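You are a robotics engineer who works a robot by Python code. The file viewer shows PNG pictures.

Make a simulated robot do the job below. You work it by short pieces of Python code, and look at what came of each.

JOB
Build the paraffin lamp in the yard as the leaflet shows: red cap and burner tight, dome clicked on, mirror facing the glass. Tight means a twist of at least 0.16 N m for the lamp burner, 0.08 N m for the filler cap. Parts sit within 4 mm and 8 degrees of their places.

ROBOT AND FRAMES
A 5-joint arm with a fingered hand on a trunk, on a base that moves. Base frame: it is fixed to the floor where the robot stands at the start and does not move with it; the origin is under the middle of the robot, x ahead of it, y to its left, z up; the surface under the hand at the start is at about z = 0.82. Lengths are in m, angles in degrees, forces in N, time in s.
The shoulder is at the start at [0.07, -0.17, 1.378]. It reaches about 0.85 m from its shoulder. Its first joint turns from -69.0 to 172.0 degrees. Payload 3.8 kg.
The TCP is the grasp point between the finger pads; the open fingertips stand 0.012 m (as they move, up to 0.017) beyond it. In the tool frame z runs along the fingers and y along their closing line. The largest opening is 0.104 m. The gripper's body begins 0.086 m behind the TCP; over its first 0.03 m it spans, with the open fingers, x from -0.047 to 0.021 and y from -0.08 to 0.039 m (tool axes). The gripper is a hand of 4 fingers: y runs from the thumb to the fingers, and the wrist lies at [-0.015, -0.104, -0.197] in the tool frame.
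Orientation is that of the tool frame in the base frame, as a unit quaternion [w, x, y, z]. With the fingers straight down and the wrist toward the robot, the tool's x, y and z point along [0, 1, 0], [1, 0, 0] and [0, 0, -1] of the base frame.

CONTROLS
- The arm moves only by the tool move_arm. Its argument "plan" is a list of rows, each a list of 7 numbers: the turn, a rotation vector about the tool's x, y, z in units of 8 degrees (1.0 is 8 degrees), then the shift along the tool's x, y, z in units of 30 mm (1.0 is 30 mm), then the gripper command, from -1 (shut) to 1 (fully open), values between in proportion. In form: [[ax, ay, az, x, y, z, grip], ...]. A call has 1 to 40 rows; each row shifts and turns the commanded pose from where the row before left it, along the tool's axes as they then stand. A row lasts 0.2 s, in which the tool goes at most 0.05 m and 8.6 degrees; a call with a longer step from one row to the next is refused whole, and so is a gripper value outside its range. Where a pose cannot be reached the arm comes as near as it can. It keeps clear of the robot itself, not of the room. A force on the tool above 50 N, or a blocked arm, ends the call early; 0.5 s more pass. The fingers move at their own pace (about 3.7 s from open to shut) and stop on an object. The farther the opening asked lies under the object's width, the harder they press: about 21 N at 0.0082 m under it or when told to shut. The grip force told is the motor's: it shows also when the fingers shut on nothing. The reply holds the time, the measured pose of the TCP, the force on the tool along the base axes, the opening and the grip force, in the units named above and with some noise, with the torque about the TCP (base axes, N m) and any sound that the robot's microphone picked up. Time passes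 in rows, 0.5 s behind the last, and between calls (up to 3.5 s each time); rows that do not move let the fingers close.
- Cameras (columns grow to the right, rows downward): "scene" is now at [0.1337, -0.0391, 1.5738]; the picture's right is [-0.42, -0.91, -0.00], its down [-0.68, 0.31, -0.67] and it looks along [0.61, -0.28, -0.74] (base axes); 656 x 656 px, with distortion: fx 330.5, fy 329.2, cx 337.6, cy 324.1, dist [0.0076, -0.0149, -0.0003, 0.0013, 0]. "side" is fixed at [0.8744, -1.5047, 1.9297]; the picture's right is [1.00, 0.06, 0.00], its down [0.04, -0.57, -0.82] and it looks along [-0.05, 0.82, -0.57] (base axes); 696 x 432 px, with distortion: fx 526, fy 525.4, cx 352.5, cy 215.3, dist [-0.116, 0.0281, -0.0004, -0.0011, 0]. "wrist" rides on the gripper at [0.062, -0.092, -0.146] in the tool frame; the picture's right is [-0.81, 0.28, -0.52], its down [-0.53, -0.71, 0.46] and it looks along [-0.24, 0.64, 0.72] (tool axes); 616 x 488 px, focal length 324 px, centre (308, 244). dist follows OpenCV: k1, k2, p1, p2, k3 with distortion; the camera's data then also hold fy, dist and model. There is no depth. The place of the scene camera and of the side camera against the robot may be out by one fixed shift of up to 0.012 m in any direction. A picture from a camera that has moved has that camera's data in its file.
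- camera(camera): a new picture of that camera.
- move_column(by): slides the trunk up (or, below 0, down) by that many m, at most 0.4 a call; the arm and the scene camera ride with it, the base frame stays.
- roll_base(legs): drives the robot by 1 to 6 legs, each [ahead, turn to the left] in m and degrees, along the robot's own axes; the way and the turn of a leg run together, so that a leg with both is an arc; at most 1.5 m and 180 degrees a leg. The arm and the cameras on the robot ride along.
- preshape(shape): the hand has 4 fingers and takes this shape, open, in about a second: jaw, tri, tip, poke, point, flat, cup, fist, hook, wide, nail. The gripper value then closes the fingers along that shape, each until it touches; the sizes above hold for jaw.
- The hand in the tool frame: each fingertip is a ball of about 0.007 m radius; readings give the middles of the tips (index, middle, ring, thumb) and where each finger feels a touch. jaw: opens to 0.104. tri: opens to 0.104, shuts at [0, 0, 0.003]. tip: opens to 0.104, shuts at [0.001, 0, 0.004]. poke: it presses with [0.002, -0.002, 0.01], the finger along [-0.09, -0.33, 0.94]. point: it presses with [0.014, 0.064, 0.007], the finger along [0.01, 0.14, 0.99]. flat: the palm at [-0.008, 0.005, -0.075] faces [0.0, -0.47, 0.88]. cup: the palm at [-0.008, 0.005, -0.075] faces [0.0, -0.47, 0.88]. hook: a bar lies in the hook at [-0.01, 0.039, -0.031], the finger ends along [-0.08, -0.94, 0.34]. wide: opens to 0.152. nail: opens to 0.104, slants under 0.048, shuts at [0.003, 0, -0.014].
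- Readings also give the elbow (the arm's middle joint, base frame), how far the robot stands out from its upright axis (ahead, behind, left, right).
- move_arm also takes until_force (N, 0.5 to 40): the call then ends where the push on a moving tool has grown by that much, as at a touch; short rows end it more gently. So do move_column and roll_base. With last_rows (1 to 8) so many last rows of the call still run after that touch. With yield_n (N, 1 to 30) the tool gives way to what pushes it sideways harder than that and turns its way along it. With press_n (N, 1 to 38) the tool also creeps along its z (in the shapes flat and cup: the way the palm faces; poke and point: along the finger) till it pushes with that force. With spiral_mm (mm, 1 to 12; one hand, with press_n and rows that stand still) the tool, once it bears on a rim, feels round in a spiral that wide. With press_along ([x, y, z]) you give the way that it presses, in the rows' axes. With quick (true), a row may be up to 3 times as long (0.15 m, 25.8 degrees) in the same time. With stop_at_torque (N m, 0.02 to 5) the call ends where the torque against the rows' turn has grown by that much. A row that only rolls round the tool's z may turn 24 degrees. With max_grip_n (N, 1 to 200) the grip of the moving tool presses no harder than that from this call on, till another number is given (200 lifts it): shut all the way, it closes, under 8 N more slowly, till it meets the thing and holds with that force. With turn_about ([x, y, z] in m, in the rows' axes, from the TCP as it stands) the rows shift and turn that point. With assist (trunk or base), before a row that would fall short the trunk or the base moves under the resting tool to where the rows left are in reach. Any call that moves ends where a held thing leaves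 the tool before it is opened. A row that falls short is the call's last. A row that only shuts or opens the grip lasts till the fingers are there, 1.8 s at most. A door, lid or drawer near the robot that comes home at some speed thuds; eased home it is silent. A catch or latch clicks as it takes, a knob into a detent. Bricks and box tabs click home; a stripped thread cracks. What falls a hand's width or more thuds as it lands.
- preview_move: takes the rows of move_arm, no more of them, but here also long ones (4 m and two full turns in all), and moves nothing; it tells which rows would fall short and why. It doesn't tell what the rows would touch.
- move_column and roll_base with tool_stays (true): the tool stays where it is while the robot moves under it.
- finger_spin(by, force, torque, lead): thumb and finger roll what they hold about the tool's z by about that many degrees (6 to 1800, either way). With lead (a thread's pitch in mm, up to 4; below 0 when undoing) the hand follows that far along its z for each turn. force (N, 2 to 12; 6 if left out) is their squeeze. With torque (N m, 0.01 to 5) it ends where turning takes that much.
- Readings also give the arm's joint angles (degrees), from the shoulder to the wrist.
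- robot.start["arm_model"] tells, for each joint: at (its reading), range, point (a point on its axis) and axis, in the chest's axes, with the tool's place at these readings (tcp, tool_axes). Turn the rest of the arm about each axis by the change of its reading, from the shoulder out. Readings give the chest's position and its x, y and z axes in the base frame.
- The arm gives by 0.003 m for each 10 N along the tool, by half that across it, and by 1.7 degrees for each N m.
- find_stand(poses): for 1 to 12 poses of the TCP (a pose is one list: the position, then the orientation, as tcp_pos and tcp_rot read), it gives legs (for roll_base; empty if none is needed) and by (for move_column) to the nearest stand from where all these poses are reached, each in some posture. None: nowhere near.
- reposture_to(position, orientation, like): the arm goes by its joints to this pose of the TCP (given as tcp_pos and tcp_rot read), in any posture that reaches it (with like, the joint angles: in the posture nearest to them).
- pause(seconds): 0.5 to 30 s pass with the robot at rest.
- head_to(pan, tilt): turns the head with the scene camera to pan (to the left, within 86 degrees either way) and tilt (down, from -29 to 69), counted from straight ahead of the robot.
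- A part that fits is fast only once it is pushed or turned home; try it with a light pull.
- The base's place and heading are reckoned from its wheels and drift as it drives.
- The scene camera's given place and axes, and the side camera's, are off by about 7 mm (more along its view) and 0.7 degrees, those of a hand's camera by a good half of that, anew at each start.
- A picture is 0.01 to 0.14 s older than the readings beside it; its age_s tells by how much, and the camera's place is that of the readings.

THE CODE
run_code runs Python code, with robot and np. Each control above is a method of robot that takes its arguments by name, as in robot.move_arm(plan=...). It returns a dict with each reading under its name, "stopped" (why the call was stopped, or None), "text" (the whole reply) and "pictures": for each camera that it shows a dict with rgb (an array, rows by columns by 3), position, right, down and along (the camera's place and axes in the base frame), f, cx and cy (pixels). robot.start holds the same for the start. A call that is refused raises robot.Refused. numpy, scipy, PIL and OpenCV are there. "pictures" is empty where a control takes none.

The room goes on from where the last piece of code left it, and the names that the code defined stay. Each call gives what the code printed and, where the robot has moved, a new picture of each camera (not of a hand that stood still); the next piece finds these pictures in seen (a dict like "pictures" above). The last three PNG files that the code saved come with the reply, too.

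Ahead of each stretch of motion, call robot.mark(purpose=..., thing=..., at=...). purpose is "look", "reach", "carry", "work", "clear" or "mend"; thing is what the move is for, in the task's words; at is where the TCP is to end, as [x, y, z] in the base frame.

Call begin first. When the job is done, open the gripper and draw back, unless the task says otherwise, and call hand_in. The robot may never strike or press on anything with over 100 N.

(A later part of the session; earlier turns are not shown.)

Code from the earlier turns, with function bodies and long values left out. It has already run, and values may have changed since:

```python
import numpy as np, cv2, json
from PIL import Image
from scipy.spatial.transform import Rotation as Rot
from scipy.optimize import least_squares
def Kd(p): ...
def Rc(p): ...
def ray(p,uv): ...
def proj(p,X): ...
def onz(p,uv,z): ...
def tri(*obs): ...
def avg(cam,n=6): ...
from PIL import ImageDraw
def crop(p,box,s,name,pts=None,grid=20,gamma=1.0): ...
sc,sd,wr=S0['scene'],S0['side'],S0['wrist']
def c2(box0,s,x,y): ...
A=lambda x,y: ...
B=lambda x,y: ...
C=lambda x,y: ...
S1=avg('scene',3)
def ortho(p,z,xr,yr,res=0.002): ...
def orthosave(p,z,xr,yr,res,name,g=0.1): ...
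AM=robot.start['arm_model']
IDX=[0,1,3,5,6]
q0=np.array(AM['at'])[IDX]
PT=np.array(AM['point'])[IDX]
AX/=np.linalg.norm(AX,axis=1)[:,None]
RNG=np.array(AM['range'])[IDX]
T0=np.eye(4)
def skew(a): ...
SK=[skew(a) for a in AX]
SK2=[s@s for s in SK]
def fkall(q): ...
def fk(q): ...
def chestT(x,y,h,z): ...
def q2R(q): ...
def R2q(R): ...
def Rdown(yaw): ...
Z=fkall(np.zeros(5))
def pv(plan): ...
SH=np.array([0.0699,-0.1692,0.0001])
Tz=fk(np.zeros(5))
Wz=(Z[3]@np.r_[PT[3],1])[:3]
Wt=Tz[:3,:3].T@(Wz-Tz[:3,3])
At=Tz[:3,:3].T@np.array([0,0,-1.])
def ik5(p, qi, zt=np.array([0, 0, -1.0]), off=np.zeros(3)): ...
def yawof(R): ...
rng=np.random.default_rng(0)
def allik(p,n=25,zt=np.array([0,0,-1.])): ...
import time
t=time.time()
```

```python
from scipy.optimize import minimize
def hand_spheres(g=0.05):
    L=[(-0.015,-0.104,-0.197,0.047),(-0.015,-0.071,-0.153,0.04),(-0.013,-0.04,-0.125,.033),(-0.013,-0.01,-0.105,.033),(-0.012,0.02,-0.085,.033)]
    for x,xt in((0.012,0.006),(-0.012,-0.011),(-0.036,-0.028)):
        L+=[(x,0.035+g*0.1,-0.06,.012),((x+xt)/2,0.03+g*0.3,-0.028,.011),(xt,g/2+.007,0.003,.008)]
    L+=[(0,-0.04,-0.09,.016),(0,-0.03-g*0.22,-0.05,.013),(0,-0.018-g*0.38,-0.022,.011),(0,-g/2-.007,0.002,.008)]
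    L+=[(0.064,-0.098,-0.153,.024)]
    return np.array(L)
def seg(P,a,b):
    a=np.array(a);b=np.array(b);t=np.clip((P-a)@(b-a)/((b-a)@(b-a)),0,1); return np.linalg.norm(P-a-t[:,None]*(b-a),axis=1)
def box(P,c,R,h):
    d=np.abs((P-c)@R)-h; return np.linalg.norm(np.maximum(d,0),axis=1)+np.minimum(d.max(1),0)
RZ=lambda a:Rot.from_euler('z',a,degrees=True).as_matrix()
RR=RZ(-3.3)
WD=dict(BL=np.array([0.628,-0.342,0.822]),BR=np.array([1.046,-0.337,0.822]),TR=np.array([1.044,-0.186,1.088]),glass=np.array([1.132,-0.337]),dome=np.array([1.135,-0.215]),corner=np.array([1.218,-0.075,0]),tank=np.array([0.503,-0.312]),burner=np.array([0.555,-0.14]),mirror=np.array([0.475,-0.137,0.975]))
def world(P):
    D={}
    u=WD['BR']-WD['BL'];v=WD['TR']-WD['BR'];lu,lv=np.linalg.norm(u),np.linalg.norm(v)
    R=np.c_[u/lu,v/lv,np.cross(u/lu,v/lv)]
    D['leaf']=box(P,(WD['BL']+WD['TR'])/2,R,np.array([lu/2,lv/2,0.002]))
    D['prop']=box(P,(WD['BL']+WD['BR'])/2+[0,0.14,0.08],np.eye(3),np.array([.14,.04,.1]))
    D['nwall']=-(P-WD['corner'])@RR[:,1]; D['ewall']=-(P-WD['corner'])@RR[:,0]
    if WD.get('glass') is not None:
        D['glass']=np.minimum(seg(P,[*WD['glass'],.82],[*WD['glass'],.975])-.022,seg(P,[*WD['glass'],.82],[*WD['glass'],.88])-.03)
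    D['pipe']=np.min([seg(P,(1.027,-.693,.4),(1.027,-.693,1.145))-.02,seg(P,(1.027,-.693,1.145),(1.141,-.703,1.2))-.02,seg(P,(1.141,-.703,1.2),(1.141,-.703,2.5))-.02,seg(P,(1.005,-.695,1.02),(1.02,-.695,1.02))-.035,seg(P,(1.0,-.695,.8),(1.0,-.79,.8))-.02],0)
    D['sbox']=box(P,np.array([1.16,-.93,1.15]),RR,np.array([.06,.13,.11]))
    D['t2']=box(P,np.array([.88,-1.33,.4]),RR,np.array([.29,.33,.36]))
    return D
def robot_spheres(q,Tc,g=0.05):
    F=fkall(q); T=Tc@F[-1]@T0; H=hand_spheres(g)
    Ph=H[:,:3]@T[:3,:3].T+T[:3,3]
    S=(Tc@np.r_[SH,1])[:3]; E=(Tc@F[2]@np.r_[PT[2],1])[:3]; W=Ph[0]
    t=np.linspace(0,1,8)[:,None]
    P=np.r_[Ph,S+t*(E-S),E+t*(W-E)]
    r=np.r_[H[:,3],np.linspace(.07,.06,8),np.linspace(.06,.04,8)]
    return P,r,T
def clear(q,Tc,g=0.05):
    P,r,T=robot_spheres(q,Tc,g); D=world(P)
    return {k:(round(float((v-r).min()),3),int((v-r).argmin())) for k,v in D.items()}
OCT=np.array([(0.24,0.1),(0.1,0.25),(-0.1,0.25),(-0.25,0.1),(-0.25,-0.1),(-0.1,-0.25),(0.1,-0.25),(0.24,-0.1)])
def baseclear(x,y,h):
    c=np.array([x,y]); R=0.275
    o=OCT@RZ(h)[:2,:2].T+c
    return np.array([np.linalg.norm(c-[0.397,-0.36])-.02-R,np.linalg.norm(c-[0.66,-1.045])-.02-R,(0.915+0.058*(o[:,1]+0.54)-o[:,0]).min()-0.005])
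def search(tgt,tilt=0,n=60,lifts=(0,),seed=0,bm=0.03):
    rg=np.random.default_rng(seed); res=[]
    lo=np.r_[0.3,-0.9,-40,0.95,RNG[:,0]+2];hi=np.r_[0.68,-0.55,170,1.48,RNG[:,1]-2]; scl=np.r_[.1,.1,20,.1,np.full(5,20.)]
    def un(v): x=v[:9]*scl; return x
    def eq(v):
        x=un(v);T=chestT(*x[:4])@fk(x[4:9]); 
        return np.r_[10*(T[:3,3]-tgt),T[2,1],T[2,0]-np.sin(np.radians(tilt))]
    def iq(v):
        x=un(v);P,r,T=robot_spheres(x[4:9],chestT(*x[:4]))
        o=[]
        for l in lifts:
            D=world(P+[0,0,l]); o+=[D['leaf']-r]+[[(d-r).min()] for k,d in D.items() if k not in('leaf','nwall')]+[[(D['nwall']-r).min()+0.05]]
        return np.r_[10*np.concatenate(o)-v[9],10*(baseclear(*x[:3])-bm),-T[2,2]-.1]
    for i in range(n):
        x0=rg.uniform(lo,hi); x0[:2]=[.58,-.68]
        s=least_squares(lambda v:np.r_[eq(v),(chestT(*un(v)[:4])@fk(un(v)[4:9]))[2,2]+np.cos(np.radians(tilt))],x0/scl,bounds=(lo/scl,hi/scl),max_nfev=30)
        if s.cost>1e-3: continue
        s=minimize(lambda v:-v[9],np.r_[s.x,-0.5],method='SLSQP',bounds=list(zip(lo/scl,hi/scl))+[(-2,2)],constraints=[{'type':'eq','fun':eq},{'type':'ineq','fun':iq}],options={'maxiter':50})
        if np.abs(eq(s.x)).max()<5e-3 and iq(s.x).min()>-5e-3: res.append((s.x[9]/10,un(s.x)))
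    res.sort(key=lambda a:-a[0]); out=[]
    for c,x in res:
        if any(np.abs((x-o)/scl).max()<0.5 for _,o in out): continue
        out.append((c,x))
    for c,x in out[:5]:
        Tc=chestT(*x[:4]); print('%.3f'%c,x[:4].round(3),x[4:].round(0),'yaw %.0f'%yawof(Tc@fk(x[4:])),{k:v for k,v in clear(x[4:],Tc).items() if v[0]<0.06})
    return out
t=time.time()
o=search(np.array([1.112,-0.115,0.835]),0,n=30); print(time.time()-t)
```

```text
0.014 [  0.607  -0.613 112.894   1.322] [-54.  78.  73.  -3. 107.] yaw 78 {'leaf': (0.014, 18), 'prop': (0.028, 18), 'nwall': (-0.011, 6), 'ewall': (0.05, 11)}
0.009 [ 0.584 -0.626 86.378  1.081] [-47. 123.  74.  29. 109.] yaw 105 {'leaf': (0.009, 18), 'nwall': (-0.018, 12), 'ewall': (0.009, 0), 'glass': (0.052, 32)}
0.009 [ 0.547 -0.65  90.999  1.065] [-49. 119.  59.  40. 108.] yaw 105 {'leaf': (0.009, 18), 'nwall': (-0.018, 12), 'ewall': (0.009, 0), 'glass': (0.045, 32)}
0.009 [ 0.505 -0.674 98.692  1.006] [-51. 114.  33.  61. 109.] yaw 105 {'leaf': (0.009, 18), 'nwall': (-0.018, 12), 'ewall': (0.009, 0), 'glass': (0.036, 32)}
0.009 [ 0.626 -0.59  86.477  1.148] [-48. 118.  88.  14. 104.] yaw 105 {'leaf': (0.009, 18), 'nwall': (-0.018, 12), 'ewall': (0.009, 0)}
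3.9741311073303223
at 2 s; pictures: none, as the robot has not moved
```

```python
for tl in (0,-10,-20,-35,-50,10,20,35,50):
    print('tilt',tl); o=search(np.array([1.112,-0.115,0.835]),tl,n=50,seed=1)
```

```text
tilt 0
0.014 [  0.561  -0.64  106.179   1.251] [-58.  95.  68.   5. 118.] yaw 78 {'leaf': (0.014, 18), 'prop': (0.028, 18), 'nwall': (-0.011, 6), 'ewall': (0.05, 11)}
0.014 [  0.609  -0.632 118.337   1.335] [-53.  74.  66.   0. 106.] yaw 78 {'leaf': (0.014, 18), 'prop': (0.028, 18), 'nwall': (-0.011, 6), 'ewall': (0.05, 11)}
0.014 [ 0.559 -0.642 97.231  1.204] [-59. 109.  73.   5. 125.] yaw 78 {'leaf': (0.014, 18), 'prop': (0.028, 18), 'nwall': (-0.011, 6), 'ewall': (0.05, 11)}
0.014 [  0.608  -0.622 100.851   1.25 ] [-58. 102.  83.  -7. 121.] yaw 78 {'leaf': (0.014, 18), 'prop': (0.028, 18), 'nwall': (-0.011, 6), 'ewall': (0.05, 11)}
0.009 [ 0.551 -0.689 94.312  1.025] [-50. 121.  50.  47. 112.] yaw 105 {'leaf': (0.009, 18), 'nwall': (-0.018, 12), 'ewall': (0.009, 0), 'glass': (0.037, 32)}
tilt -10
0.015 [ 0.545 -0.649 90.636  1.062] [-47. 119.  62.  40.  90.] yaw 120 {'leaf': (0.015, 18), 'nwall': (-0.017, 12), 'ewall': (0.015, 0), 'glass': (0.044, 32)}
0.015 [ 0.493 -0.67  97.998  0.968] [-49. 116.  29.  68.  92.] yaw 120 {'leaf': (0.015, 18), 'prop': (0.052, 30), 'nwall': (-0.017, 12), 'ewall': (0.015, 0), 'glass': (0.033, 32)}
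0.015 [ 0.565 -0.639 92.288  1.118] [-49. 114.  69.  31.  86.] yaw 120 {'leaf': (0.015, 18), 'nwall': (-0.017, 12), 'ewall': (0.015, 0), 'glass': (0.052, 32)}
0.015 [ 0.561 -0.641 83.92   0.974] [-42. 131.  65.  44.  97.] yaw 120 {'leaf': (0.015, 18), 'nwall': (-0.017, 12), 'ewall': (0.015, 0), 'glass': (0.034, 32)}
0.015 [  0.595  -0.693 130.213   1.28 ] [-49.  69.  30.  45.  71.] yaw 120 {'leaf': (0.015, 18), 'nwall': (-0.017, 12), 'ewall': (0.015, 0), 'glass': (0.058, 18)}
tilt -20
0.022 [  0.566  -0.688 101.43    1.143] [-48. 104.  62.  31.  69.] yaw 131 {'leaf': (0.022, 18), 'nwall': (-0.012, 12), 'ewall': (0.022, 0), 'glass': (0.039, 18)}
0.022 [  0.6    -0.614 100.268   1.237] [-49.  93.  77.  17.  57.] yaw 131 {'leaf': (0.022, 18), 'nwall': (-0.012, 12), 'ewall': (0.022, 0), 'glass': (0.039, 18)}
0.022 [ 0.569 -0.636 82.277  0.968] [-37. 131.  73.  38.  83.] yaw 131 {'leaf': (0.022, 18), 'nwall': (-0.012, 12), 'ewall': (0.022, 0), 'glass': (0.025, 32)}
0.022 [ 0.616 -0.613 80.478  1.017] [-37. 130.  89.  23.  81.] yaw 131 {'leaf': (0.022, 18), 'nwall': (-0.012, 12), 'ewall': (0.022, 0), 'glass': (0.035, 32)}
0.022 [  0.486  -0.686 103.448   1.035] [-48. 106.  32.  60.  72.] yaw 131 {'leaf': (0.022, 18), 'nwall': (-0.012, 12), 'ewall': (0.022, 0), 'glass': (0.031, 32)}
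tilt -35
0.015 [  0.539  -0.652 107.884   1.254] [-40.  77.  59.  24.  34.] yaw 136 {'leaf': (0.015, 18), 'nwall': (-0.002, 12), 'ewall': (0.044, 0), 'glass': (0.015, 0)}
0.015 [  0.479  -0.676 106.999   1.158] [-41.  88.  44.  39.  44.] yaw 136 {'leaf': (0.015, 18), 'nwall': (-0.002, 12), 'ewall': (0.044, 0), 'glass': (0.015, 0)}
0.015 [  0.434  -0.683 105.974   1.022] [-42.  98.  25.  59.  54.] yaw 136 {'leaf': (0.015, 18), 'prop': (0.052, 31), 'nwall': (-0.002, 12), 'ewall': (0.044, 0), 'glass': (0.015, 0)}
0.015 [  0.449  -0.681 106.331   1.088] [-41.  93.  34.  50.  49.] yaw 136 {'leaf': (0.015, 18), 'nwall': (-0.002, 12), 'ewall': (0.044, 0), 'glass': (0.015, 0)}
0.010 [ 0.612 -0.604 95.762  1.224] [-42.  88.  86.  12.  31.] yaw 144 {'leaf': (0.039, 18), 'nwall': (0.0, 13), 'ewall': (0.024, 0), 'glass': (0.01, 33)}
tilt -50
-0.001 [ 0.513 -0.741 97.205  1.017] [-33. 106.  68.  15.  47.] yaw 135 {'leaf': (-0.001, 18), 'prop': (0.049, 4), 'nwall': (0.002, 13), 'glass': (-0.001, 0)}
-0.001 [  0.606  -0.623 106.885   1.404] [-17.  45.  51.  18. -11.] yaw 135 {'leaf': (-0.001, 18), 'prop': (0.049, 4), 'nwall': (0.002, 13), 'glass': (-0.001, 0)}
-0.010 [  0.623  -0.594 135.149   1.345] [163. 134.  24. -93. 170.] yaw 163 {'leaf': (0.026, 31), 'prop': (0.053, 30), 'nwall': (0.011, 13), 'ewall': (-0.01, 0), 'glass': (-0.01, 33)}
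-0.015 [ 0.612 -0.604 96.869  1.32 ] [-21.  52.  83.  -9.  -5.] yaw 128 {'leaf': (-0.015, 0), 'prop': (0.048, 4), 'nwall': (0.001, 13), 'glass': (0.011, 33)}
-0.015 [  0.573  -0.678 119.718   1.405] [-1. 46.  7. 36. -6.] yaw 128 {'leaf': (-0.015, 0), 'prop': (0.041, 32), 'nwall': (0.001, 13), 'glass': (0.018, 0)}
tilt 10
0.019 [ 0.584 -0.626 74.587  1.049] [-50. 145.  83.  10. 160.] yaw 64 {'leaf': (0.019, 18), 'prop': (0.035, 18), 'nwall': (-0.008, 6), 'ewall': (0.034, 11), 'glass': (0.051, 33)}
0.019 [  0.571  -0.634 104.226   1.25 ] [-56.  94.  72.   1. 133.] yaw 64 {'leaf': (0.019, 18), 'prop': (0.035, 18), 'nwall': (-0.008, 6), 'ewall': (0.034, 11), 'glass': (0.052, 0)}
0.019 [  0.593  -0.62  109.705   1.298] [-54.  82.  73.  -2. 125.] yaw 64 {'leaf': (0.019, 18), 'prop': (0.035, 18), 'nwall': (-0.008, 6), 'ewall': (0.034, 11), 'glass': (0.052, 0)}
0.013 [  0.602  -0.708 148.69    1.276] [137. 125.   4. -50. -57.] yaw 69 {'leaf': (0.013, 33), 'prop': (0.042, 18), 'nwall': (-0.009, 6), 'ewall': (0.036, 11), 'glass': (0.051, 0)}
0.009 [ 0.506 -0.666 99.929  1.075] [-52. 107.  42.  48. 124.] yaw 86 {'leaf': (0.009, 18), 'nwall': (-0.01, 6), 'ewall': (0.009, 0), 'glass': (0.035, 32)}
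tilt 20
0.014 [  0.541  -0.743 139.638   1.143] [129. 111.   4. -56. -32.] yaw 54 {'leaf': (0.013, 33), 'prop': (0.047, 31), 'nwall': (-0.002, 6), 'ewall': (0.024, 11), 'glass': (0.03, 0)}
0.012 [  0.488  -0.704 107.256   0.998] [-52. 104.  19.  61. 146.] yaw 69 {'leaf': (0.012, 18), 'prop': (0.057, 30), 'nwall': (-0.007, 6), 'ewall': (0.012, 0), 'glass': (0.012, 32)}
0.012 [  0.537  -0.724 134.203   1.051] [130. 103.  14. -77. -40.] yaw 69 {'leaf': (0.012, 18), 'prop': (0.038, 30), 'nwall': (-0.007, 6), 'ewall': (0.012, 0), 'glass': (0.021, 32)}
0.012 [ 0.494 -0.67  93.944  1.009] [-49. 115.  43.  46. 147.] yaw 69 {'leaf': (0.012, 18), 'nwall': (-0.007, 6), 'ewall': (0.012, 0), 'glass': (0.012, 32)}
0.012 [  0.517  -0.662 120.384   1.211] [-47.  75.  26.  46. 127.] yaw 69 {'leaf': (0.012, 18), 'nwall': (-0.007, 6), 'ewall': (0.012, 0), 'glass': (0.03, 33)}
tilt 35
0.006 [ 0.614 -0.645 80.53   1.082] [ -49.  133.   99.  -20. -170.] yaw 32 {'leaf': (0.006, 0), 'prop': (0.047, 18), 'nwall': (0.014, 7), 'ewall': (0.02, 4), 'glass': (0.006, 0)}
0.006 [ 0.594 -0.691 86.197  1.091] [ -52.  128.   88.  -14. -170.] yaw 32 {'leaf': (0.006, 0), 'prop': (0.047, 18), 'nwall': (0.014, 7), 'ewall': (0.02, 4), 'glass': (0.006, 0)}
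0.006 [  0.561  -0.672 133.609   1.353] [165. 129.  10. -39. -46.] yaw 32 {'leaf': (0.006, 0), 'prop': (0.047, 18), 'nwall': (0.014, 7), 'ewall': (0.02, 4), 'glass': (0.006, 0)}
0.006 [  0.478  -0.742 135.178   1.089] [134. 108.  10. -53. -11.] yaw 32 {'leaf': (0.006, 0), 'prop': (0.042, 32), 'nwall': (0.014, 7), 'ewall': (0.02, 4), 'glass': (0.006, 0)}
0.006 [  0.414  -0.685 106.327   1.078] [-49.  94.  32.  31. 170.] yaw 32 {'leaf': (0.006, 0), 'prop': (0.047, 18), 'nwall': (0.014, 7), 'ewall': (0.02, 4), 'glass': (0.006, 0)}
tilt 50
-0.004 [  0.6    -0.698 108.881   1.4  ] [ 16.  41.   5.  24. 110.] yaw 21 {'leaf': (-0.004, 0), 'prop': (0.048, 18), 'nwall': (0.019, 7), 'ewall': (0.022, 4), 'glass': (-0.002, 0)}
-0.004 [ 0.602 -0.725 82.29   0.995] [ -47.  138.   91.  -21. -149.] yaw 21 {'leaf': (-0.004, 18), 'prop': (0.048, 18), 'nwall': (0.019, 7), 'ewall': (0.022, 4), 'glass': (-0.002, 0), 'pipe': (0.053, 22)}
-0.004 [ 0.621 -0.609 89.114  1.31 ] [-10.  42.  80. -19. 113.] yaw 21 {'leaf': (-0.004, 18), 'prop': (0.048, 18), 'nwall': (0.019, 7), 'ewall': (0.022, 4), 'glass': (-0.002, 0), 'pipe': (0.043, 26)}
-0.004 [ 0.501 -0.761 98.844  1.038] [ -44.  107.   65.   -3. -170.] yaw 21 {'leaf': (-0.004, 18), 'prop': (0.048, 18), 'nwall': (0.019, 7), 'ewall': (0.022, 4), 'glass': (-0.002, 0)}
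-0.004 [  0.504  -0.754 130.618   1.217] [164. 117.   4. -35. -26.] yaw 21 {'leaf': (-0.004, 18), 'prop': (0.048, 18), 'nwall': (0.019, 7), 'ewall': (0.022, 4), 'glass': (-0.002, 0)}
at 2 s; pictures: none, as the robot has not moved
```

```python
orthosave(sc,0.827,(0.92,1.3),(-0.46,0.0),0.0004,'a.png',g=0.02)
orthosave(sd,0.827,(0.92,1.3),(-0.46,0.0),0.0004,'b.png',g=0.02)
def planeview(p,O,U,V,ur,vr,res,name,g=0.02,gamma=1,alpha=60):
    us=np.arange(ur[0],ur[1],res); vs=np.arange(vr[0],vr[1],res)
    X,Y=np.meshgrid(us,vs); Pt=np.array(O)+X.reshape(-1,1)*np.array(U)+Y.reshape(-1,1)*np.array(V)
    m=proj(p,Pt).reshape(X.shape+(2,)).astype('float32')
    a=cv2.remap(np.asarray(p['rgb']).astype('uint8'),m[...,0],m[...,1],cv2.INTER_CUBIC)
    a=(255*(a/255.)**gamma).astype('uint8')
    im=Image.fromarray(a); d=ImageDraw.Draw(im,'RGBA')
    for x in np.arange(np.ceil(ur[0]/g)*g,ur[1],g):
        XX=(x-ur[0])/res; d.line([XX,0,XX,im.height],fill=(0,255,255,alpha)); d.text((XX+1,1),'%.3f'%x,fill='yellow')
    for y in np.arange(np.ceil(vr[0]/g)*g,vr[1],g):
        YY=(y-vr[0])/res; d.line([0,YY,im.width,YY],fill=(0,255,255,alpha)); d.text((1,YY),'%.3f'%y,fill='yellow')
    im.save(name)
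planeview(sd,(0.48,-0.372-0.015,1.028),(1,0,0),(0,0,-1),(-.18,.1),(-.26,.04),0.0003,'c.png',gamma=.7)
```

```text
at 2 s; pictures: a.png, b.png, c.png
```

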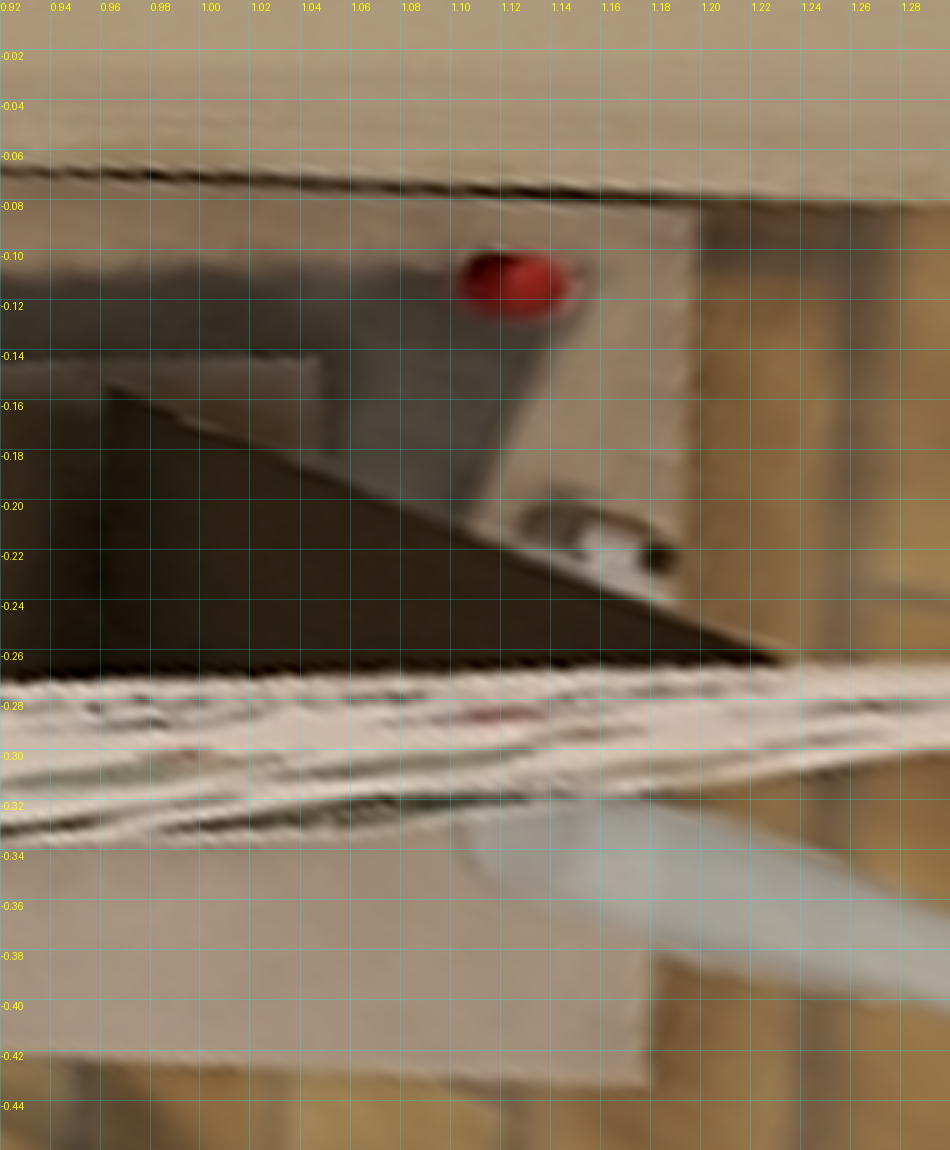

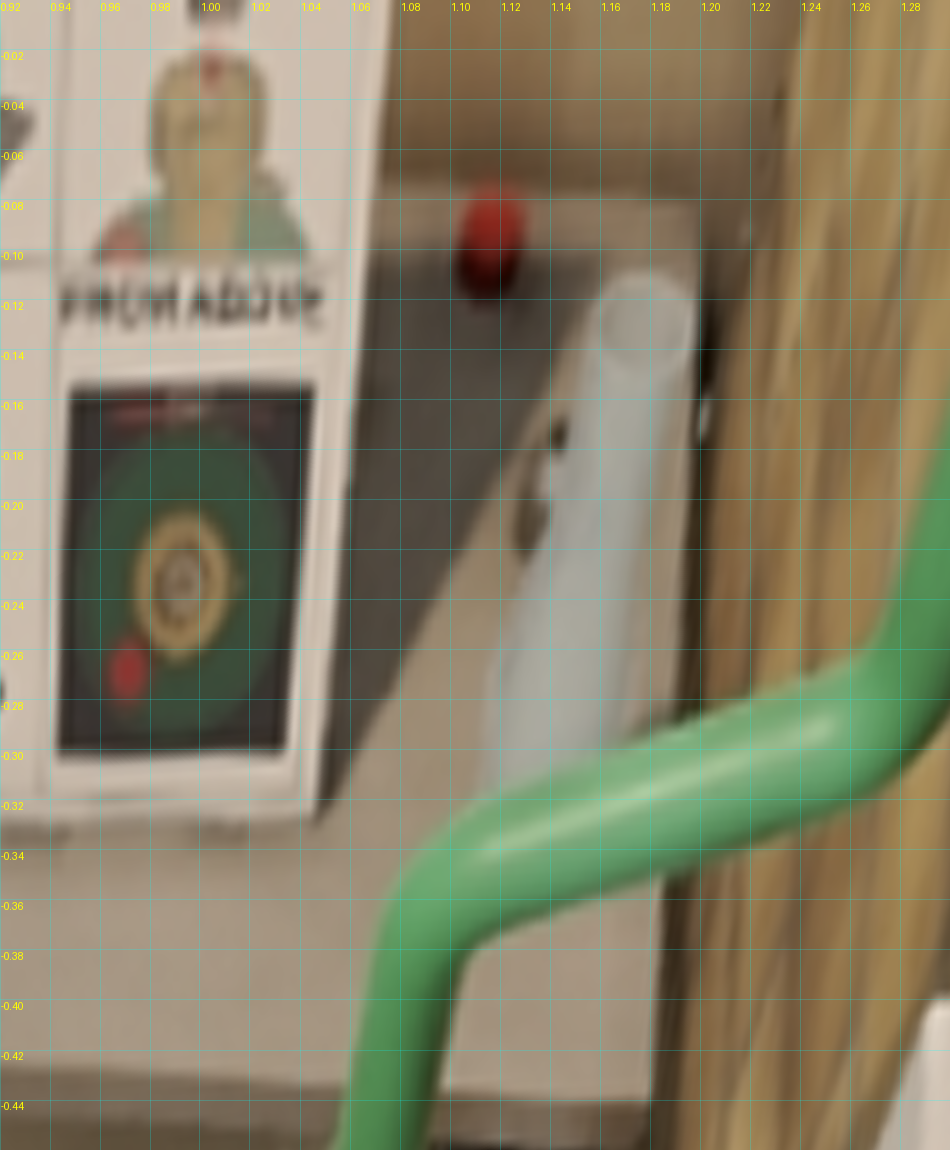

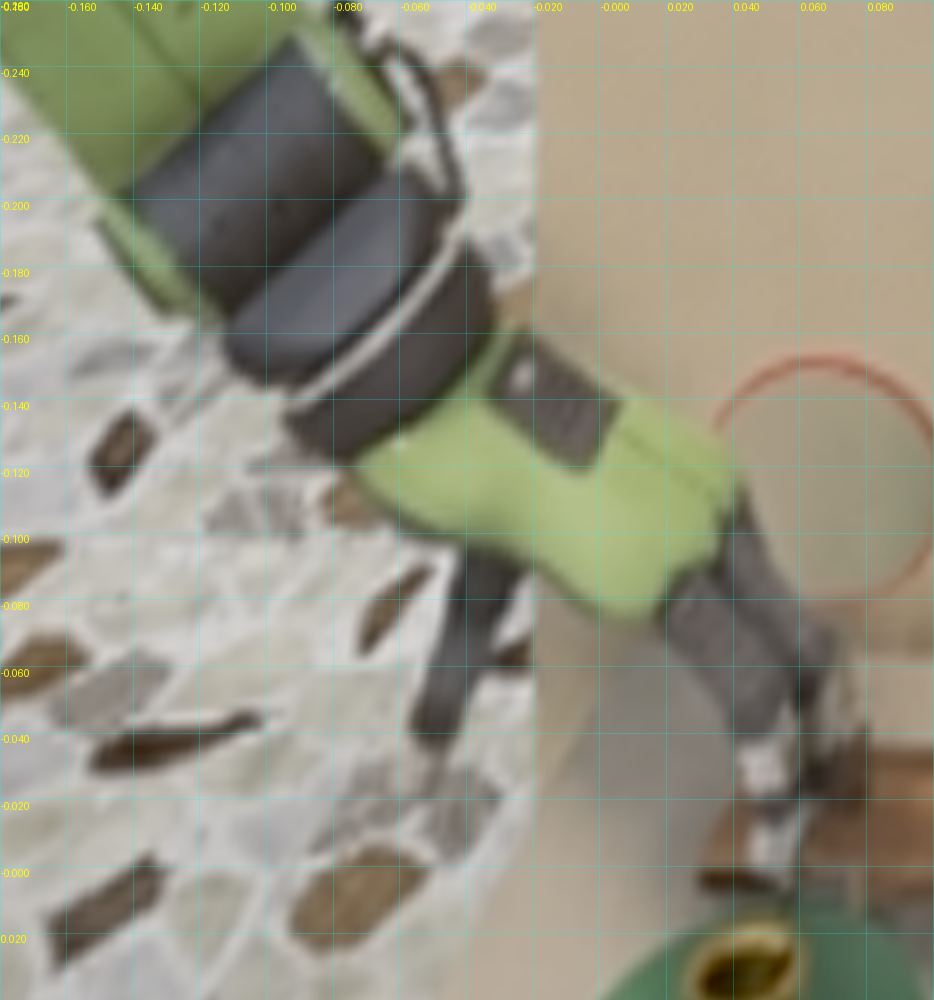

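```python
planeview(sd,(0,-0.06,0),(1,0,0),(0,0,-1),(1.0,1.32),(-1.6,-0.75),0.0008,'a.png',g=0.04,alpha=30)
planeview(sc,(1.22,0,0),(0,-1,0),(0,0,-1),(-0.04,0.28),(-1.6,-0.75),0.0008,'b.png',g=0.04,alpha=30)
orthosave(sd,0.005,(0.25,1.25),(-0.35,0.15),0.001,'c.png',g=0.05)
```

```text
at 2 s; pictures: a.png, b.png, c.png
```

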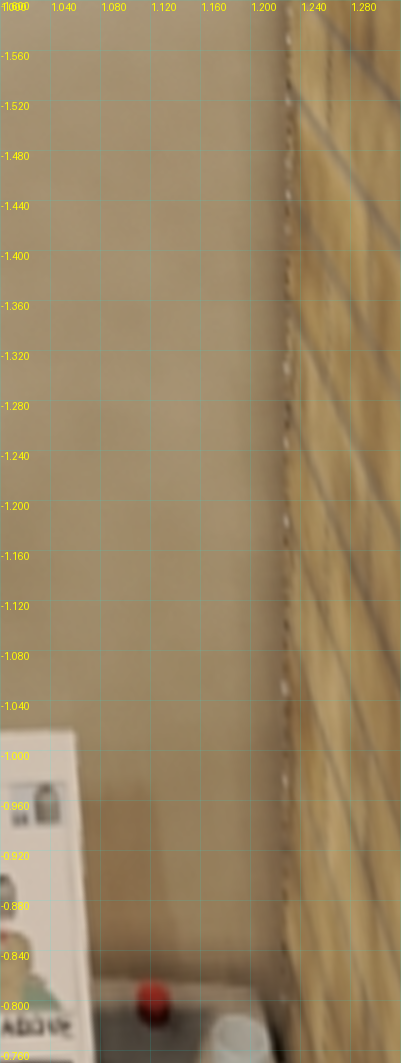

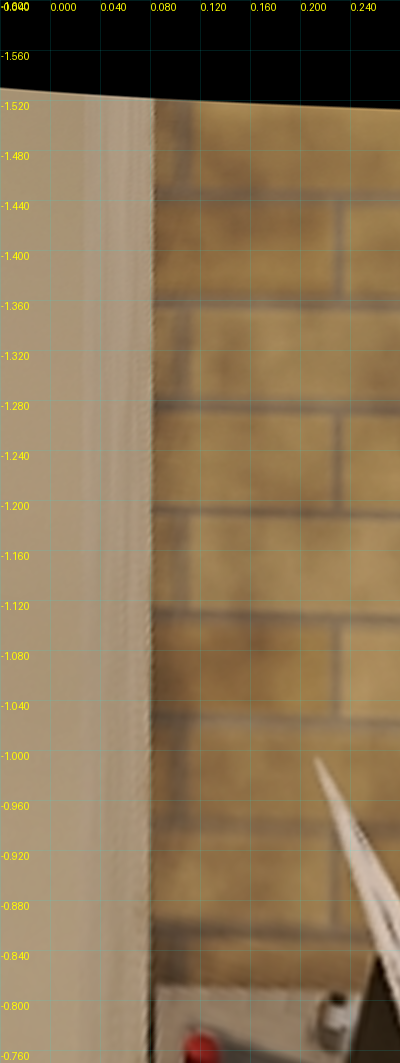

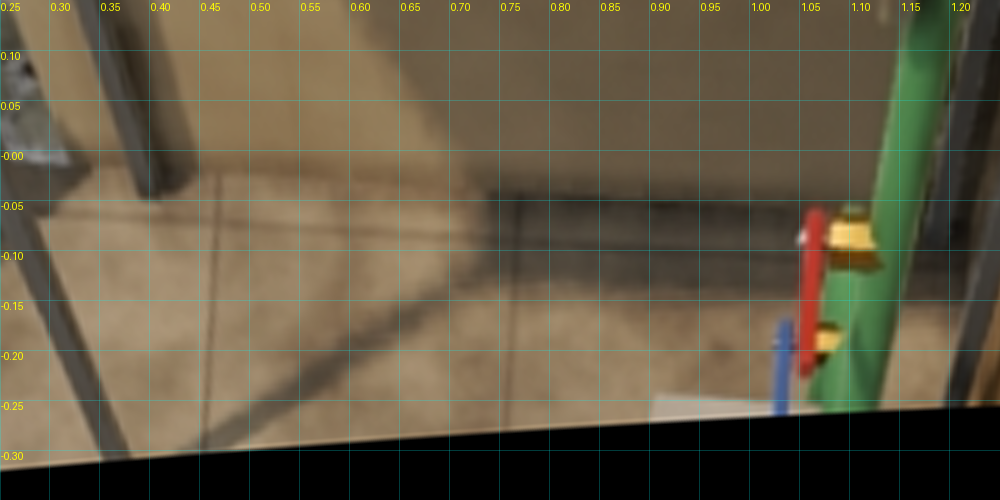

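```python
WD['corner']=np.array([1.226,-0.081,0])
SHAPE='tip'
def hand_spheres(g=0.04):
    L=[(-0.015,-0.104,-0.197,0.047),(-0.015,-0.071,-0.153,0.04),(-0.013,-0.04,-0.125,.03),(-0.013,-0.012,-0.11,.03)]
    for x,xt in((0.012,0.006),(-0.012,-0.011),(-0.036,-0.028)):
        L+=[(x*.8-.002,0.008,-0.098,.017),(x,0.028,-0.086,.012)]
        if SHAPE=='jaw' or x>0 or (SHAPE=='tri' and x>-.02):
            e=0.0 if x>0 else 0.012
            L+=[(x,0.024+g*0.27+e,-0.042,.010),((x+xt)/2,0.016+g*0.38+e*.8,-0.018,.009),(xt,g/2+.007,0.003,.007)]
        else: L+=[(x,0.02,-0.065,.011),(x,0.005,-0.045,.011),(x,-0.012,-0.06,.009)]
    L+=[(0,-0.04,-0.09,.016),(0,-0.028-g*0.2,-0.05,.012),(0,-0.018-g*0.36,-0.022,.010),(0,-g/2-.007,0.002,.007)]
    L+=[(0.064,-0.098,-0.153,.021)]
    return np.array(L)
def search(tgt,pmax=10,rmax=40,n=60,lifts=(0,),seed=0,bm=0.03,g=0.04,hr=(-40,170),show=4):
    rg=np.random.default_rng(seed); res=[]
    lo=np.r_[0.3,-0.9,hr[0],1.1,RNG[:,0]+3];hi=np.r_[0.68,-0.55,hr[1],1.48,RNG[:,1]-3]; scl=np.r_[.1,.1,20,.1,np.full(5,20.)]
    lo[6]=20; hi[4]=90
    def un(v): return v[:9]*scl
    def eq(v):
        x=un(v);T=chestT(*x[:4])@fk(x[4:9]); return 10*(T[:3,3]-tgt)
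    def iq(v):
        x=un(v);P,r,T=robot_spheres(x[4:9],chestT(*x[:4]),g)
        o=[]
        for l in lifts:
            D=world(P+[0,0,l]); w=D['nwall']-r; w[8]+=0.01; w[7]+=0.008;w[6]+=0.005
            o+=[D['leaf']-r,w]+[[(d-r).min()] for k,d in D.items() if k not in('leaf','nwall')]
        sp,sr=np.sin(np.radians([pmax,rmax]))
        return np.r_[10*np.concatenate(o)-v[9],10*(baseclear(*x[:3])-bm),-T[2,2]-.1,sp-T[2,1],sp+T[2,1],sr-T[2,0],sr+T[2,0]]
    for i in range(n):
        x0=rg.uniform(lo,hi); x0[:2]=[.58,-.68]
        s=least_squares(lambda v:np.r_[eq(v),(chestT(*un(v)[:4])@fk(un(v)[4:9]))[2,2]+.9],x0/scl,bounds=(lo/scl,hi/scl),max_nfev=30)
        if s.cost>1e-2: continue
        s=minimize(lambda v:-v[9],np.r_[s.x,-0.5],method='SLSQP',bounds=list(zip(lo/scl,hi/scl))+[(-2,2)],constraints=[{'type':'eq','fun':eq},{'type':'ineq','fun':iq}],options={'maxiter':60})
        if np.abs(eq(s.x)).max()<5e-3 and iq(s.x).min()>-5e-3: res.append((s.x[9]/10,un(s.x)))
    res.sort(key=lambda a:-a[0]); out=[]
    for c,x in res:
        R=(chestT(*x[:4])@fk(x[4:]))[:3,:3]
        if any(np.abs(R-o).max()<0.1 for _,_,o in out): continue
        out.append((c,x,R))
    for c,x,R in out[:show]:
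        Tc=chestT(*x[:4]); print('%.3f'%c,x[:4].round(3),x[4:].round(0),'yaw %.0f pitch %.0f roll %.0f'%(yawof(R),np.degrees(np.arcsin(R[2,1])),np.degrees(np.arcsin(R[2,0]))),{k:v for k,v in clear(x[4:],Tc,g).items() if v[0]<0.05})
    return out
for pm,rm in((0,45),(10,10),(10,45),(20,10),(20,45),(30,45)):
    print('pitch',pm,'roll',rm); o=search(np.array([1.114,-0.113,0.838]),pm,rm,n=40,seed=1)
```

```text
pitch 0 roll 45
0.021 [  0.481  -0.674 118.221   1.173] [-40.  78.  20.  59.  39.] yaw 140 pitch -0 roll -34 {'leaf': (0.024, 37), 'nwall': (0.018, 8), 'ewall': (0.038, 0), 'glass': (0.021, 23)}
0.016 [  0.603  -0.662 106.518   1.256] [-47.  84.  78. -12. 151.] yaw 40 pitch -0 roll 28 {'leaf': (0.016, 0), 'nwall': (0.008, 8), 'ewall': (0.028, 15), 'glass': (0.016, 0)}
0.007 [ 0.629 -0.664 39.706  1.128] [ 58. -20.  43. -63.  15.] yaw 45 pitch -0 roll 20 {'leaf': (0.007, 0), 'prop': (0.041, 23), 'nwall': (0.005, 6), 'ewall': (0.032, 15), 'glass': (0.024, 37)}
-0.002 [  0.599  -0.615 111.06    1.31 ] [-55.  83.  76.  -8.  97.] yaw 87 pitch 0 roll -10 {'leaf': (-0.002, 0), 'prop': (0.022, 23), 'nwall': (-0.006, 6)}
pitch 10 roll 10
0.008 [ 0.616 -0.646 89.842  1.1  ] [-40. 112.  84.  13. 112.] yaw 94 pitch 10 roll 5 {'leaf': (0.008, 23), 'nwall': (0.003, 6), 'ewall': (0.013, 0), 'glass': (0.02, 37)}
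0.007 [ 0.597 -0.616 99.907  1.239] [-42.  85.  77.  14.  72.] yaw 111 pitch 10 roll -10 {'leaf': (0.007, 23), 'nwall': (0.007, 15), 'ewall': (0.025, 0), 'glass': (0.023, 38)}
0.007 [  0.606  -0.615 113.151   1.422] [-22.  50.  48.   4.  85.] yaw 62 pitch 10 roll 10 {'leaf': (0.007, 0), 'prop': (0.026, 23), 'nwall': (0.002, 7), 'ewall': (0.046, 15), 'glass': (0.026, 0)}
0.005 [  0.608  -0.607 101.526   1.275] [-42.  80.  87. -15.  90.] yaw 82 pitch 10 roll -4 {'leaf': (0.005, 0), 'prop': (0.024, 23), 'nwall': (0.0, 6), 'glass': (0.032, 38)}
pitch 10 roll 45
0.022 [  0.492  -0.689 105.929   1.153] [-43.  92.  50.  35.  36.] yaw 143 pitch -7 roll -40 {'leaf': (0.022, 0), 'nwall': (0.019, 8), 'glass': (0.022, 23)}
0.021 [ 0.626 -0.592 86.119  1.139] [-43. 112.  93.  19.  30.] yaw 161 pitch -10 roll -36 {'nwall': (0.021, 17), 'ewall': (0.021, 0), 'glass': (0.021, 23)}
0.021 [  0.605  -0.62  109.04    1.308] [-49.  75.  75.  -9. 160.] yaw 30 pitch -10 roll 33 {'leaf': (0.021, 0), 'nwall': (0.011, 8), 'ewall': (0.025, 15), 'glass': (0.021, 0)}
0.014 [ 0.629 -0.664 39.702  1.178] [ 62. -19.  27. -55.  33.] yaw 31 pitch -10 roll 26 {'leaf': (0.014, 0), 'nwall': (0.01, 7), 'ewall': (0.027, 15), 'glass': (0.029, 37)}
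pitch 20 roll 10
0.015 [  0.612  -0.604 119.965   1.398] [-27.  52.  29.  43.  48.] yaw 113 pitch 15 roll -10 {'leaf': (0.016, 23), 'nwall': (0.009, 8), 'ewall': (0.015, 0), 'glass': (0.015, 0)}
0.011 [ 0.62  -0.597 90.671  1.174] [-39.  95.  89.   9.  88.] yaw 102 pitch 14 roll -0 {'leaf': (0.011, 23), 'nwall': (0.007, 7), 'ewall': (0.011, 0), 'glass': (0.011, 38)}
0.009 [  0.609  -0.606 100.707   1.284] [-36.  72.  85. -16. 102.] yaw 64 pitch 12 roll 10 {'leaf': (0.009, 23), 'prop': (0.026, 23), 'nwall': (0.003, 7), 'ewall': (0.047, 15), 'glass': (0.014, 38)}
0.006 [ 0.621 -0.639 88.608  1.116] [-63. 137.  59.  59.  36.] yaw -171 pitch -20 roll -10 {'leaf': (0.02, 36), 'nwall': (0.006, 17), 'ewall': (0.025, 23)}
pitch 20 roll 45
0.029 [  0.519  -0.677 101.774   1.127] [-49. 101.  52.  48.  13.] yaw 172 pitch -20 roll -39 {'leaf': (0.043, 38), 'nwall': (0.029, 17), 'ewall': (0.029, 0), 'glass': (0.029, 23)}
0.025 [  0.621  -0.596 129.06    1.441] [-34.  46.  30.  17. 158.] yaw 20 pitch -20 roll 35 {'leaf': (0.025, 0), 'nwall': (0.015, 8), 'ewall': (0.027, 15), 'glass': (0.025, 0)}
0.022 [  0.507  -0.687 106.335   1.176] [-43.  90.  54.  30.  35.] yaw 143 pitch -7 roll -40 {'leaf': (0.022, 0), 'nwall': (0.019, 8), 'glass': (0.022, 0)}
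0.011 [ 0.624 -0.593 88.39   1.154] [-38.  99.  92.   8.  91.] yaw 101 pitch 14 roll -0 {'leaf': (0.011, 23), 'nwall': (0.007, 7), 'ewall': (0.011, 0), 'glass': (0.011, 38)}
pitch 30 roll 45
0.031 [ 0.6   -0.635 86.957  1.1  ] [-44. 118.  85.  25.  16.] yaw 175 pitch -23 roll -39 {'leaf': (0.045, 1), 'nwall': (0.031, 22), 'ewall': (0.031, 23), 'glass': (0.031, 23)}
0.029 [ 0.588 -0.624 75.742  1.141] [ -63.  144.   79.   10. -134.] yaw 11 pitch -28 roll 27 {'leaf': (0.029, 0), 'nwall': (0.019, 8), 'ewall': (0.029, 5)}
0.023 [  0.587  -0.623 113.364   1.319] [-51.  72.  66.  -1. 169.] yaw 25 pitch -15 roll 34 {'leaf': (0.023, 0), 'nwall': (0.013, 8), 'ewall': (0.026, 15), 'glass': (0.023, 0)}
0.022 [  0.511  -0.685 106.247   1.181] [-43.  89.  55.  29.  34.] yaw 143 pitch -7 roll -40 {'leaf': (0.022, 0), 'nwall': (0.019, 8), 'glass': (0.022, 38)}
at 2 s; pictures: none, as the robot has not moved
```

```python
WD['cap']=np.array([1.114,-0.113]); WD['zt']=0.826
def cyl(P,c,r,z0,z1):
    d=np.c_[np.hypot(P[:,0]-c[0],P[:,1]-c[1])-r,np.abs(P[:,2]-(z0+z1)/2)-(z1-z0)/2]
    return np.linalg.norm(np.maximum(d,0),axis=1)+np.minimum(d.max(1),0)
TW=np.eye(4)   # odometry frame -> map frame
def world(P):
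    P=P@TW[:3,:3].T+TW[:3,3]
    D={}; zt=WD['zt']
    u=WD['BR']-WD['BL'];v=WD['TR']-WD['BR'];lu,lv=np.linalg.norm(u),np.linalg.norm(v)
    R=np.c_[u/lu,v/lv,np.cross(u/lu,v/lv)]
    D['leaf']=box(P,(WD['BL']+WD['TR'])/2,R,np.array([lu/2,lv/2,0.002]))
    D['prop']=box(P,(WD['BL']+WD['BR'])/2+[0,0.14,0.08],np.eye(3),np.array([.13,.04,.1]))
    D['nwall']=box(P,WD['corner']+RR@[-0.40,0.2,1.2],RR,np.array([.51,.2,1.3])); D['ewall']=-(P-WD['corner'])@RR[:,0]
    if WD.get('glass') is not None: D['glass']=np.minimum(cyl(P,WD['glass'],.02,zt,zt+.163),cyl(P,WD['glass'],.029,zt,zt+.085))
    if WD.get('dome') is not None: D['dome']=cyl(P,WD['dome'],.014,zt,zt+.035)
    if WD.get('cap') is not None: D['cap']=cyl(P,WD['cap'],.013,zt,zt+.018)
    D['pipe']=np.min([seg(P,(1.027,-.693,.4),(1.027,-.693,1.145))-.02,seg(P,(1.027,-.693,1.145),(1.141,-.703,1.2))-.02,seg(P,(1.141,-.703,1.2),(1.141,-.703,2.5))-.02,seg(P,(1.005,-.695,1.02),(1.02,-.695,1.02))-.035,seg(P,(1.0,-.695,.8),(1.0,-.79,.8))-.02],0)
    D['sbox']=box(P,np.array([1.16,-.93,1.15]),RR,np.array([.06,.13,.11]))
    D['t2']=np.minimum(box(P,np.array([.88,-1.33,.4]),RR,np.array([.29,.33,.36])),box(P,np.array([.98,-1.4,.9]),RR,np.array([.18,.25,.2])))
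    D['table']=box(P,np.array([.777,-.238,zt-.015]),RR,np.array([.415,.177,.015]))
    D['tank']=np.minimum(cyl(P,WD['tank'],.064,zt,zt+.08),cyl(P,WD['tank'],WD.get('tr',.02),zt,zt+WD.get('th',.105)))
    if WD.get('burner') is not None: D['burner']=cyl(P,WD['burner'],.03,zt,zt+.1)
    if WD.get('mirror') is not None:
        m=P-WD['mirror']; D['mirror']=np.hypot(np.maximum(np.hypot(m[:,0],m[:,2])-.046,0),m[:,1])-.003
    D['door']=box(P,np.array([-.68,-.37,1]),RZ(-12.5),np.array([.02,.43,1.1]))
    return D
WD['BL'][2]=WD['BR'][2]=0.826; WD['TR'][2]=1.092
def fkv(Q):
    Q=np.atleast_2d(Q); n=len(Q); T=np.tile(np.eye(4),(n,1,1)); E=None
    for i in range(5):
        th=np.radians(Q[:,i]-q0[i])[:,None,None]; R=np.eye(3)+np.sin(th)*SK[i]+(1-np.cos(th))*SK2[i]
        M=np.tile(np.eye(4),(n,1,1)); M[:,:3,:3]=R; M[:,:3,3]=PT[i]-R@PT[i]; T=T@M
        if i==1: E=T@np.r_[PT[2],1]
    return T@T0,E
def sphv(Q,Tc,g):
    T,E=fkv(Q); T=Tc@T; E=(Tc@E[...,None])[...,:3,0]; H=hand_spheres(g)
    Ph=np.einsum('nij,kj->nki',T[:,:3,:3],H[:,:3])+T[:,None,:3,3]
    S=(Tc@np.r_[SH,1])[...,:3]; S=np.broadcast_to(S,E.shape); t=np.linspace(0,1,8)[None,:,None]
    P=np.concatenate([Ph,S[:,None]+t*(E-S)[:,None],E[:,None]+t*(Ph[:,0]-E)[:,None]],1)
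    return P,np.r_[H[:,3],np.linspace(.07,.06,8),np.linspace(.06,.04,8)],T
def clearv(Q,Tc,g):
    P,r,T=sphv(Q,Tc,g); D=world(P.reshape(-1,3)); return {k:v.reshape(len(P),-1)-r for k,v in D.items()},T
def summ(Q,Tc,g,th=0.06):
    D,T=clearv(Q,Tc,g); return {k:(round(float(v.min()),3),)+tuple(int(i) for i in np.unravel_index(v.argmin(),v.shape)) for k,v in D.items() if v.min()<th}
def ypr(R): return np.round([yawof(R),np.degrees(np.arcsin(R[2,1])),np.degrees(np.arcsin(R[2,0]))],1)
def graspopt(tgt,st,qi,pmax=0,rmax=40,g=.04,skip=('cap','table'),freez=True,cap=0.03):
    def Tc(v): return chestT(*st[:3],v[5]/10 if freez else st[3])
    def eq(v): return 10*((Tc(v)@fk(v[:5]*20))[:3,3]-tgt)
    def iq(v):
        D,T=clearv(v[:5]*20,Tc(v),g); T=T[0]; D['nwall'][0,6:9]+=[.005,.008,.01]
        sp,sr=np.sin(np.radians([pmax,rmax]))
        return np.r_[10*np.concatenate([d[0] for k,d in D.items() if k not in skip and k in('leaf','nwall','ewall','glass','dome','prop','pipe','mirror','cap')])-v[6],sp-T[2,1],sp+T[2,1],sr-T[2,0],sr+T[2,0]]
    s=minimize(lambda v:-v[6],np.r_[np.array(qi)/20,st[3]*10,0],method='SLSQP',bounds=list(zip((RNG[:,0]+3)/20,(RNG[:,1]-3)/20))+[(10,14.8),(-1,cap*10)],constraints=[{'type':'eq','fun':eq},{'type':'ineq','fun':iq}])
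    return s.x[6]/10,s.x[:5]*20,Tc(s.x),np.abs(eq(s.x)).max()
for xy in((.53,-.69),(.56,-.69)):
  for h in (95,105,115,125,135):
    c,q,Tc,e=graspopt(np.array([1.114,-.113,.838]),(*xy,h,1.25),[-42,85,55,30,38],pmax=0.1)
    print(xy,h,'%.3f z %.3f e %.3f'%(c,Tc[2,3],e),q.round(0),ypr(Tc@fk(q)),summ(q,Tc,.04,.035))
```

```text
(0.53, -0.69) 95 0.016 z 1.043 e 0.000 [-41. 112.  59.  39.  61.] [139.   -0.1 -29.9] {'nwall': (0.016, 0, 16), 'ewall': (0.033, 0, 0), 'glass': (0.016, 0, 37), 'cap': (0.007, 0, 22), 'table': (-0.001, 0, 8)}
(0.53, -0.69) 105 0.018 z 1.174 e 0.000 [-42.  92.  59.  26.  49.] [134.2  -0.1 -33.1] {'leaf': (0.018, 0, 23), 'nwall': (0.016, 0, 8), 'glass': (0.018, 0, 38), 'cap': (0.007, 0, 22), 'table': (-0.001, 0, 8)}
(0.53, -0.69) 115 0.019 z 1.240 e 0.000 [-40.  77.  44.  34.  39.] [135.9  -0.1 -33.9] {'leaf': (0.022, 0, 23), 'nwall': (0.016, 0, 8), 'glass': (0.019, 0, 38), 'cap': (0.007, 0, 22), 'table': (-0.001, 0, 8)}
(0.53, -0.69) 125 0.020 z 1.252 e 0.000 [-37.  68.  20.  52.  35.] [139.3  -0.1 -33.6] {'leaf': (0.027, 0, 38), 'nwall': (0.018, 0, 8), 'glass': (0.02, 0, 0), 'cap': (0.007, 0, 22), 'table': (-0.001, 0, 8)}
(0.53, -0.69) 135 -0.004 z 1.230 e 0.000 [-44.  66.   5.  56.  64.] [118.8  -0.1 -20.6] {'leaf': (-0.004, 0, 23), 'nwall': (0.001, 0, 15), 'cap': (0.007, 0, 22), 'table': (0.0, 0, 8)}
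(0.56, -0.69) 95 0.017 z 1.060 e 0.000 [-41. 111.  65.  36.  58.] [142.9  -0.1 -29.9] {'nwall': (0.017, 0, 16), 'ewall': (0.024, 0, 0), 'glass': (0.017, 0, 37), 'cap': (0.007, 0, 22), 'table': (-0.001, 0, 8)}
(0.56, -0.69) 105 0.019 z 1.168 e 0.000 [-43.  93.  59.  35.  44.] [144.4  -0.1 -31.4] {'nwall': (0.019, 0, 17), 'ewall': (0.023, 0, 0), 'glass': (0.019, 0, 38), 'cap': (0.007, 0, 22), 'table': (-0.001, 0, 8)}
(0.56, -0.69) 115 0.019 z 1.249 e 0.000 [-41.  77.  48.  35.  37.] [141.1  -0.1 -32.5] {'nwall': (0.018, 0, 8), 'ewall': (0.033, 0, 0), 'glass': (0.019, 0, 38), 'cap': (0.007, 0, 22), 'table': (-0.001, 0, 8)}
(0.56, -0.69) 125 0.020 z 1.296 e 0.000 [-36.  65.  28.  44.  31.] [139.3  -0.1 -33.6] {'leaf': (0.032, 0, 23), 'nwall': (0.018, 0, 8), 'glass': (0.02, 0, 0), 'cap': (0.007, 0, 22), 'table': (-0.001, 0, 8)}
(0.56, -0.69) 135 0.014 z 1.288 e 0.000 [-34.  60.   5.  56.  39.] [133.   -0.1 -30.1] {'leaf': (0.014, 0, 38), 'nwall': (0.015, 0, 16), 'glass': (0.028, 0, 0), 'cap': (0.007, 0, 22), 'table': (-0.001, 0, 8)}
at 2 s; pictures: none, as the robot has not moved
```

```python
def legs_path(st,legs,n=10):
    x,y,h=st; out=[(x,y,h)]
    for d,a in legs:
        for i in range(n):
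            hm=np.radians(h+a/n/2); k=np.sinc(a/n/360)
            x+=d/n*k*np.cos(hm); y+=d/n*k*np.sin(hm); h+=a/n; out.append((x,y,h))
    return np.array(out)
def mk(v): return [[-0.05,-85],[v[0],0],[v[1],85+42],[0,75]]
s=least_squares(lambda v:legs_path((0,0,0),mk(v))[-1,:2]-[.56,-.68],[.4,.7]); LEG=mk(s.x); print(LEG)
BP=legs_path((0,0,0),LEG); print(BP[::5].round(3))
print(np.min([baseclear(*b) for b in BP],0))
TcP=np.array([chestT(*b,1.3766) for b in BP])
TcA=chestT(.56,-.68,117,1.27)
c,qg,Tcg,e=graspopt(np.array([1.114,-.113,.839]),(.56,-.68,117,1.25),[-42,85,55,30,38],pmax=0.1); print(c,qg,Tcg[2,3],ypr(Tcg@fk(qg)))
for qc in ([-30,45,140,-50,70],[-20,45,138,-55,60],[-10,40,135,-65,55],[-25,55,138,-55,70],[-10,55,135,-70,65]):
    T=fk(qc); print(qc,T[:3,3].round(3),ypr(T),summ(np.tile(qc,(len(TcP),1)),TcP,.04,.12))
```

```text
[[-0.05, -85], [np.float64(0.49586107113696104), 0], [np.float64(0.7325331737158657), 127], [0, 75]]
[[  0.      0.      0.   ]
 [ -0.023   0.009 -42.5  ]
 [ -0.034   0.031 -85.   ]
 [ -0.012  -0.216 -85.   ]
 [  0.01   -0.463 -85.   ]
 [  0.218  -0.742 -21.5  ]
 [  0.56   -0.68   42.   ]
 [  0.56   -0.68   79.5  ]
 [  0.56   -0.68  117.   ]]
[0.0641 0.0646 0.0722]
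0.01989098863758098 [-39.4151  71.8998  44.8649  34.7063  32.958 ] 1.2790078230620288 [139.8  -0.1 -33.4]
[-30, 45, 140, -50, 70] [ 0.401 -0.241 -0.336] [-20.9  19.   21.5] {'leaf': (-0.007, 39, 7), 'prop': (0.026, 38, 22), 'pipe': (-0.019, 37, 31), 'sbox': (0.091, 35, 31), 't2': (0.09, 30, 31), 'burner': (0.119, 40, 8), 'mirror': (0.089, 40, 8), 'door': (0.067, 10, 31)}
[-20, 45, 138, -55, 60] [ 0.449 -0.27  -0.302] [-17.   27.   11.7] {'leaf': (-0.009, 38, 22), 'prop': (0.048, 37, 22), 'nwall': (0.083, 40, 8), 'ewall': (0.093, 30, 15), 'pipe': (-0.022, 36, 31), 'sbox': (0.069, 29, 15), 't2': (0.068, 29, 31), 'mirror': (0.101, 40, 8), 'door': (0.079, 10, 31)}
[-10, 40, 135, -65, 55] [ 0.482 -0.297 -0.286] [-23.7  27.3   9.7] {'leaf': (-0.009, 37, 22), 'prop': (0.064, 36, 22), 'nwall': (0.04, 40, 8), 'ewall': (0.053, 30, 8), 'pipe': (-0.004, 35, 31), 'sbox': (0.034, 29, 16), 't2': (0.064, 26, 8), 'mirror': (0.11, 40, 22), 'door': (0.111, 10, 31)}
[-25, 55, 138, -55, 70] [ 0.432 -0.29  -0.313] [-17.   23.2  10.5] {'leaf': (-0.01, 40, 21), 'prop': (0.038, 38, 22), 'nwall': (0.087, 40, 8), 'ewall': (0.088, 30, 15), 'pipe': (-0.033, 36, 31), 'sbox': (0.056, 35, 31), 't2': (0.065, 27, 16), 'mirror': (0.112, 40, 8), 'door': (0.042, 10, 31)}
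[-10, 55, 135, -70, 65] [ 0.483 -0.356 -0.253] [-25.4  29.6   3.2] {'leaf': (0.009, 37, 22), 'prop': (0.096, 36, 22), 'nwall': (0.009, 40, 8), 'ewall': (0.01, 30, 8), 'pipe': (-0.042, 35, 31), 'sbox': (0.0, 29, 7), 't2': (0.047, 29, 31), 'door': (0.057, 10, 32)}
at 2 s; pictures: none, as the robot has not moved
```

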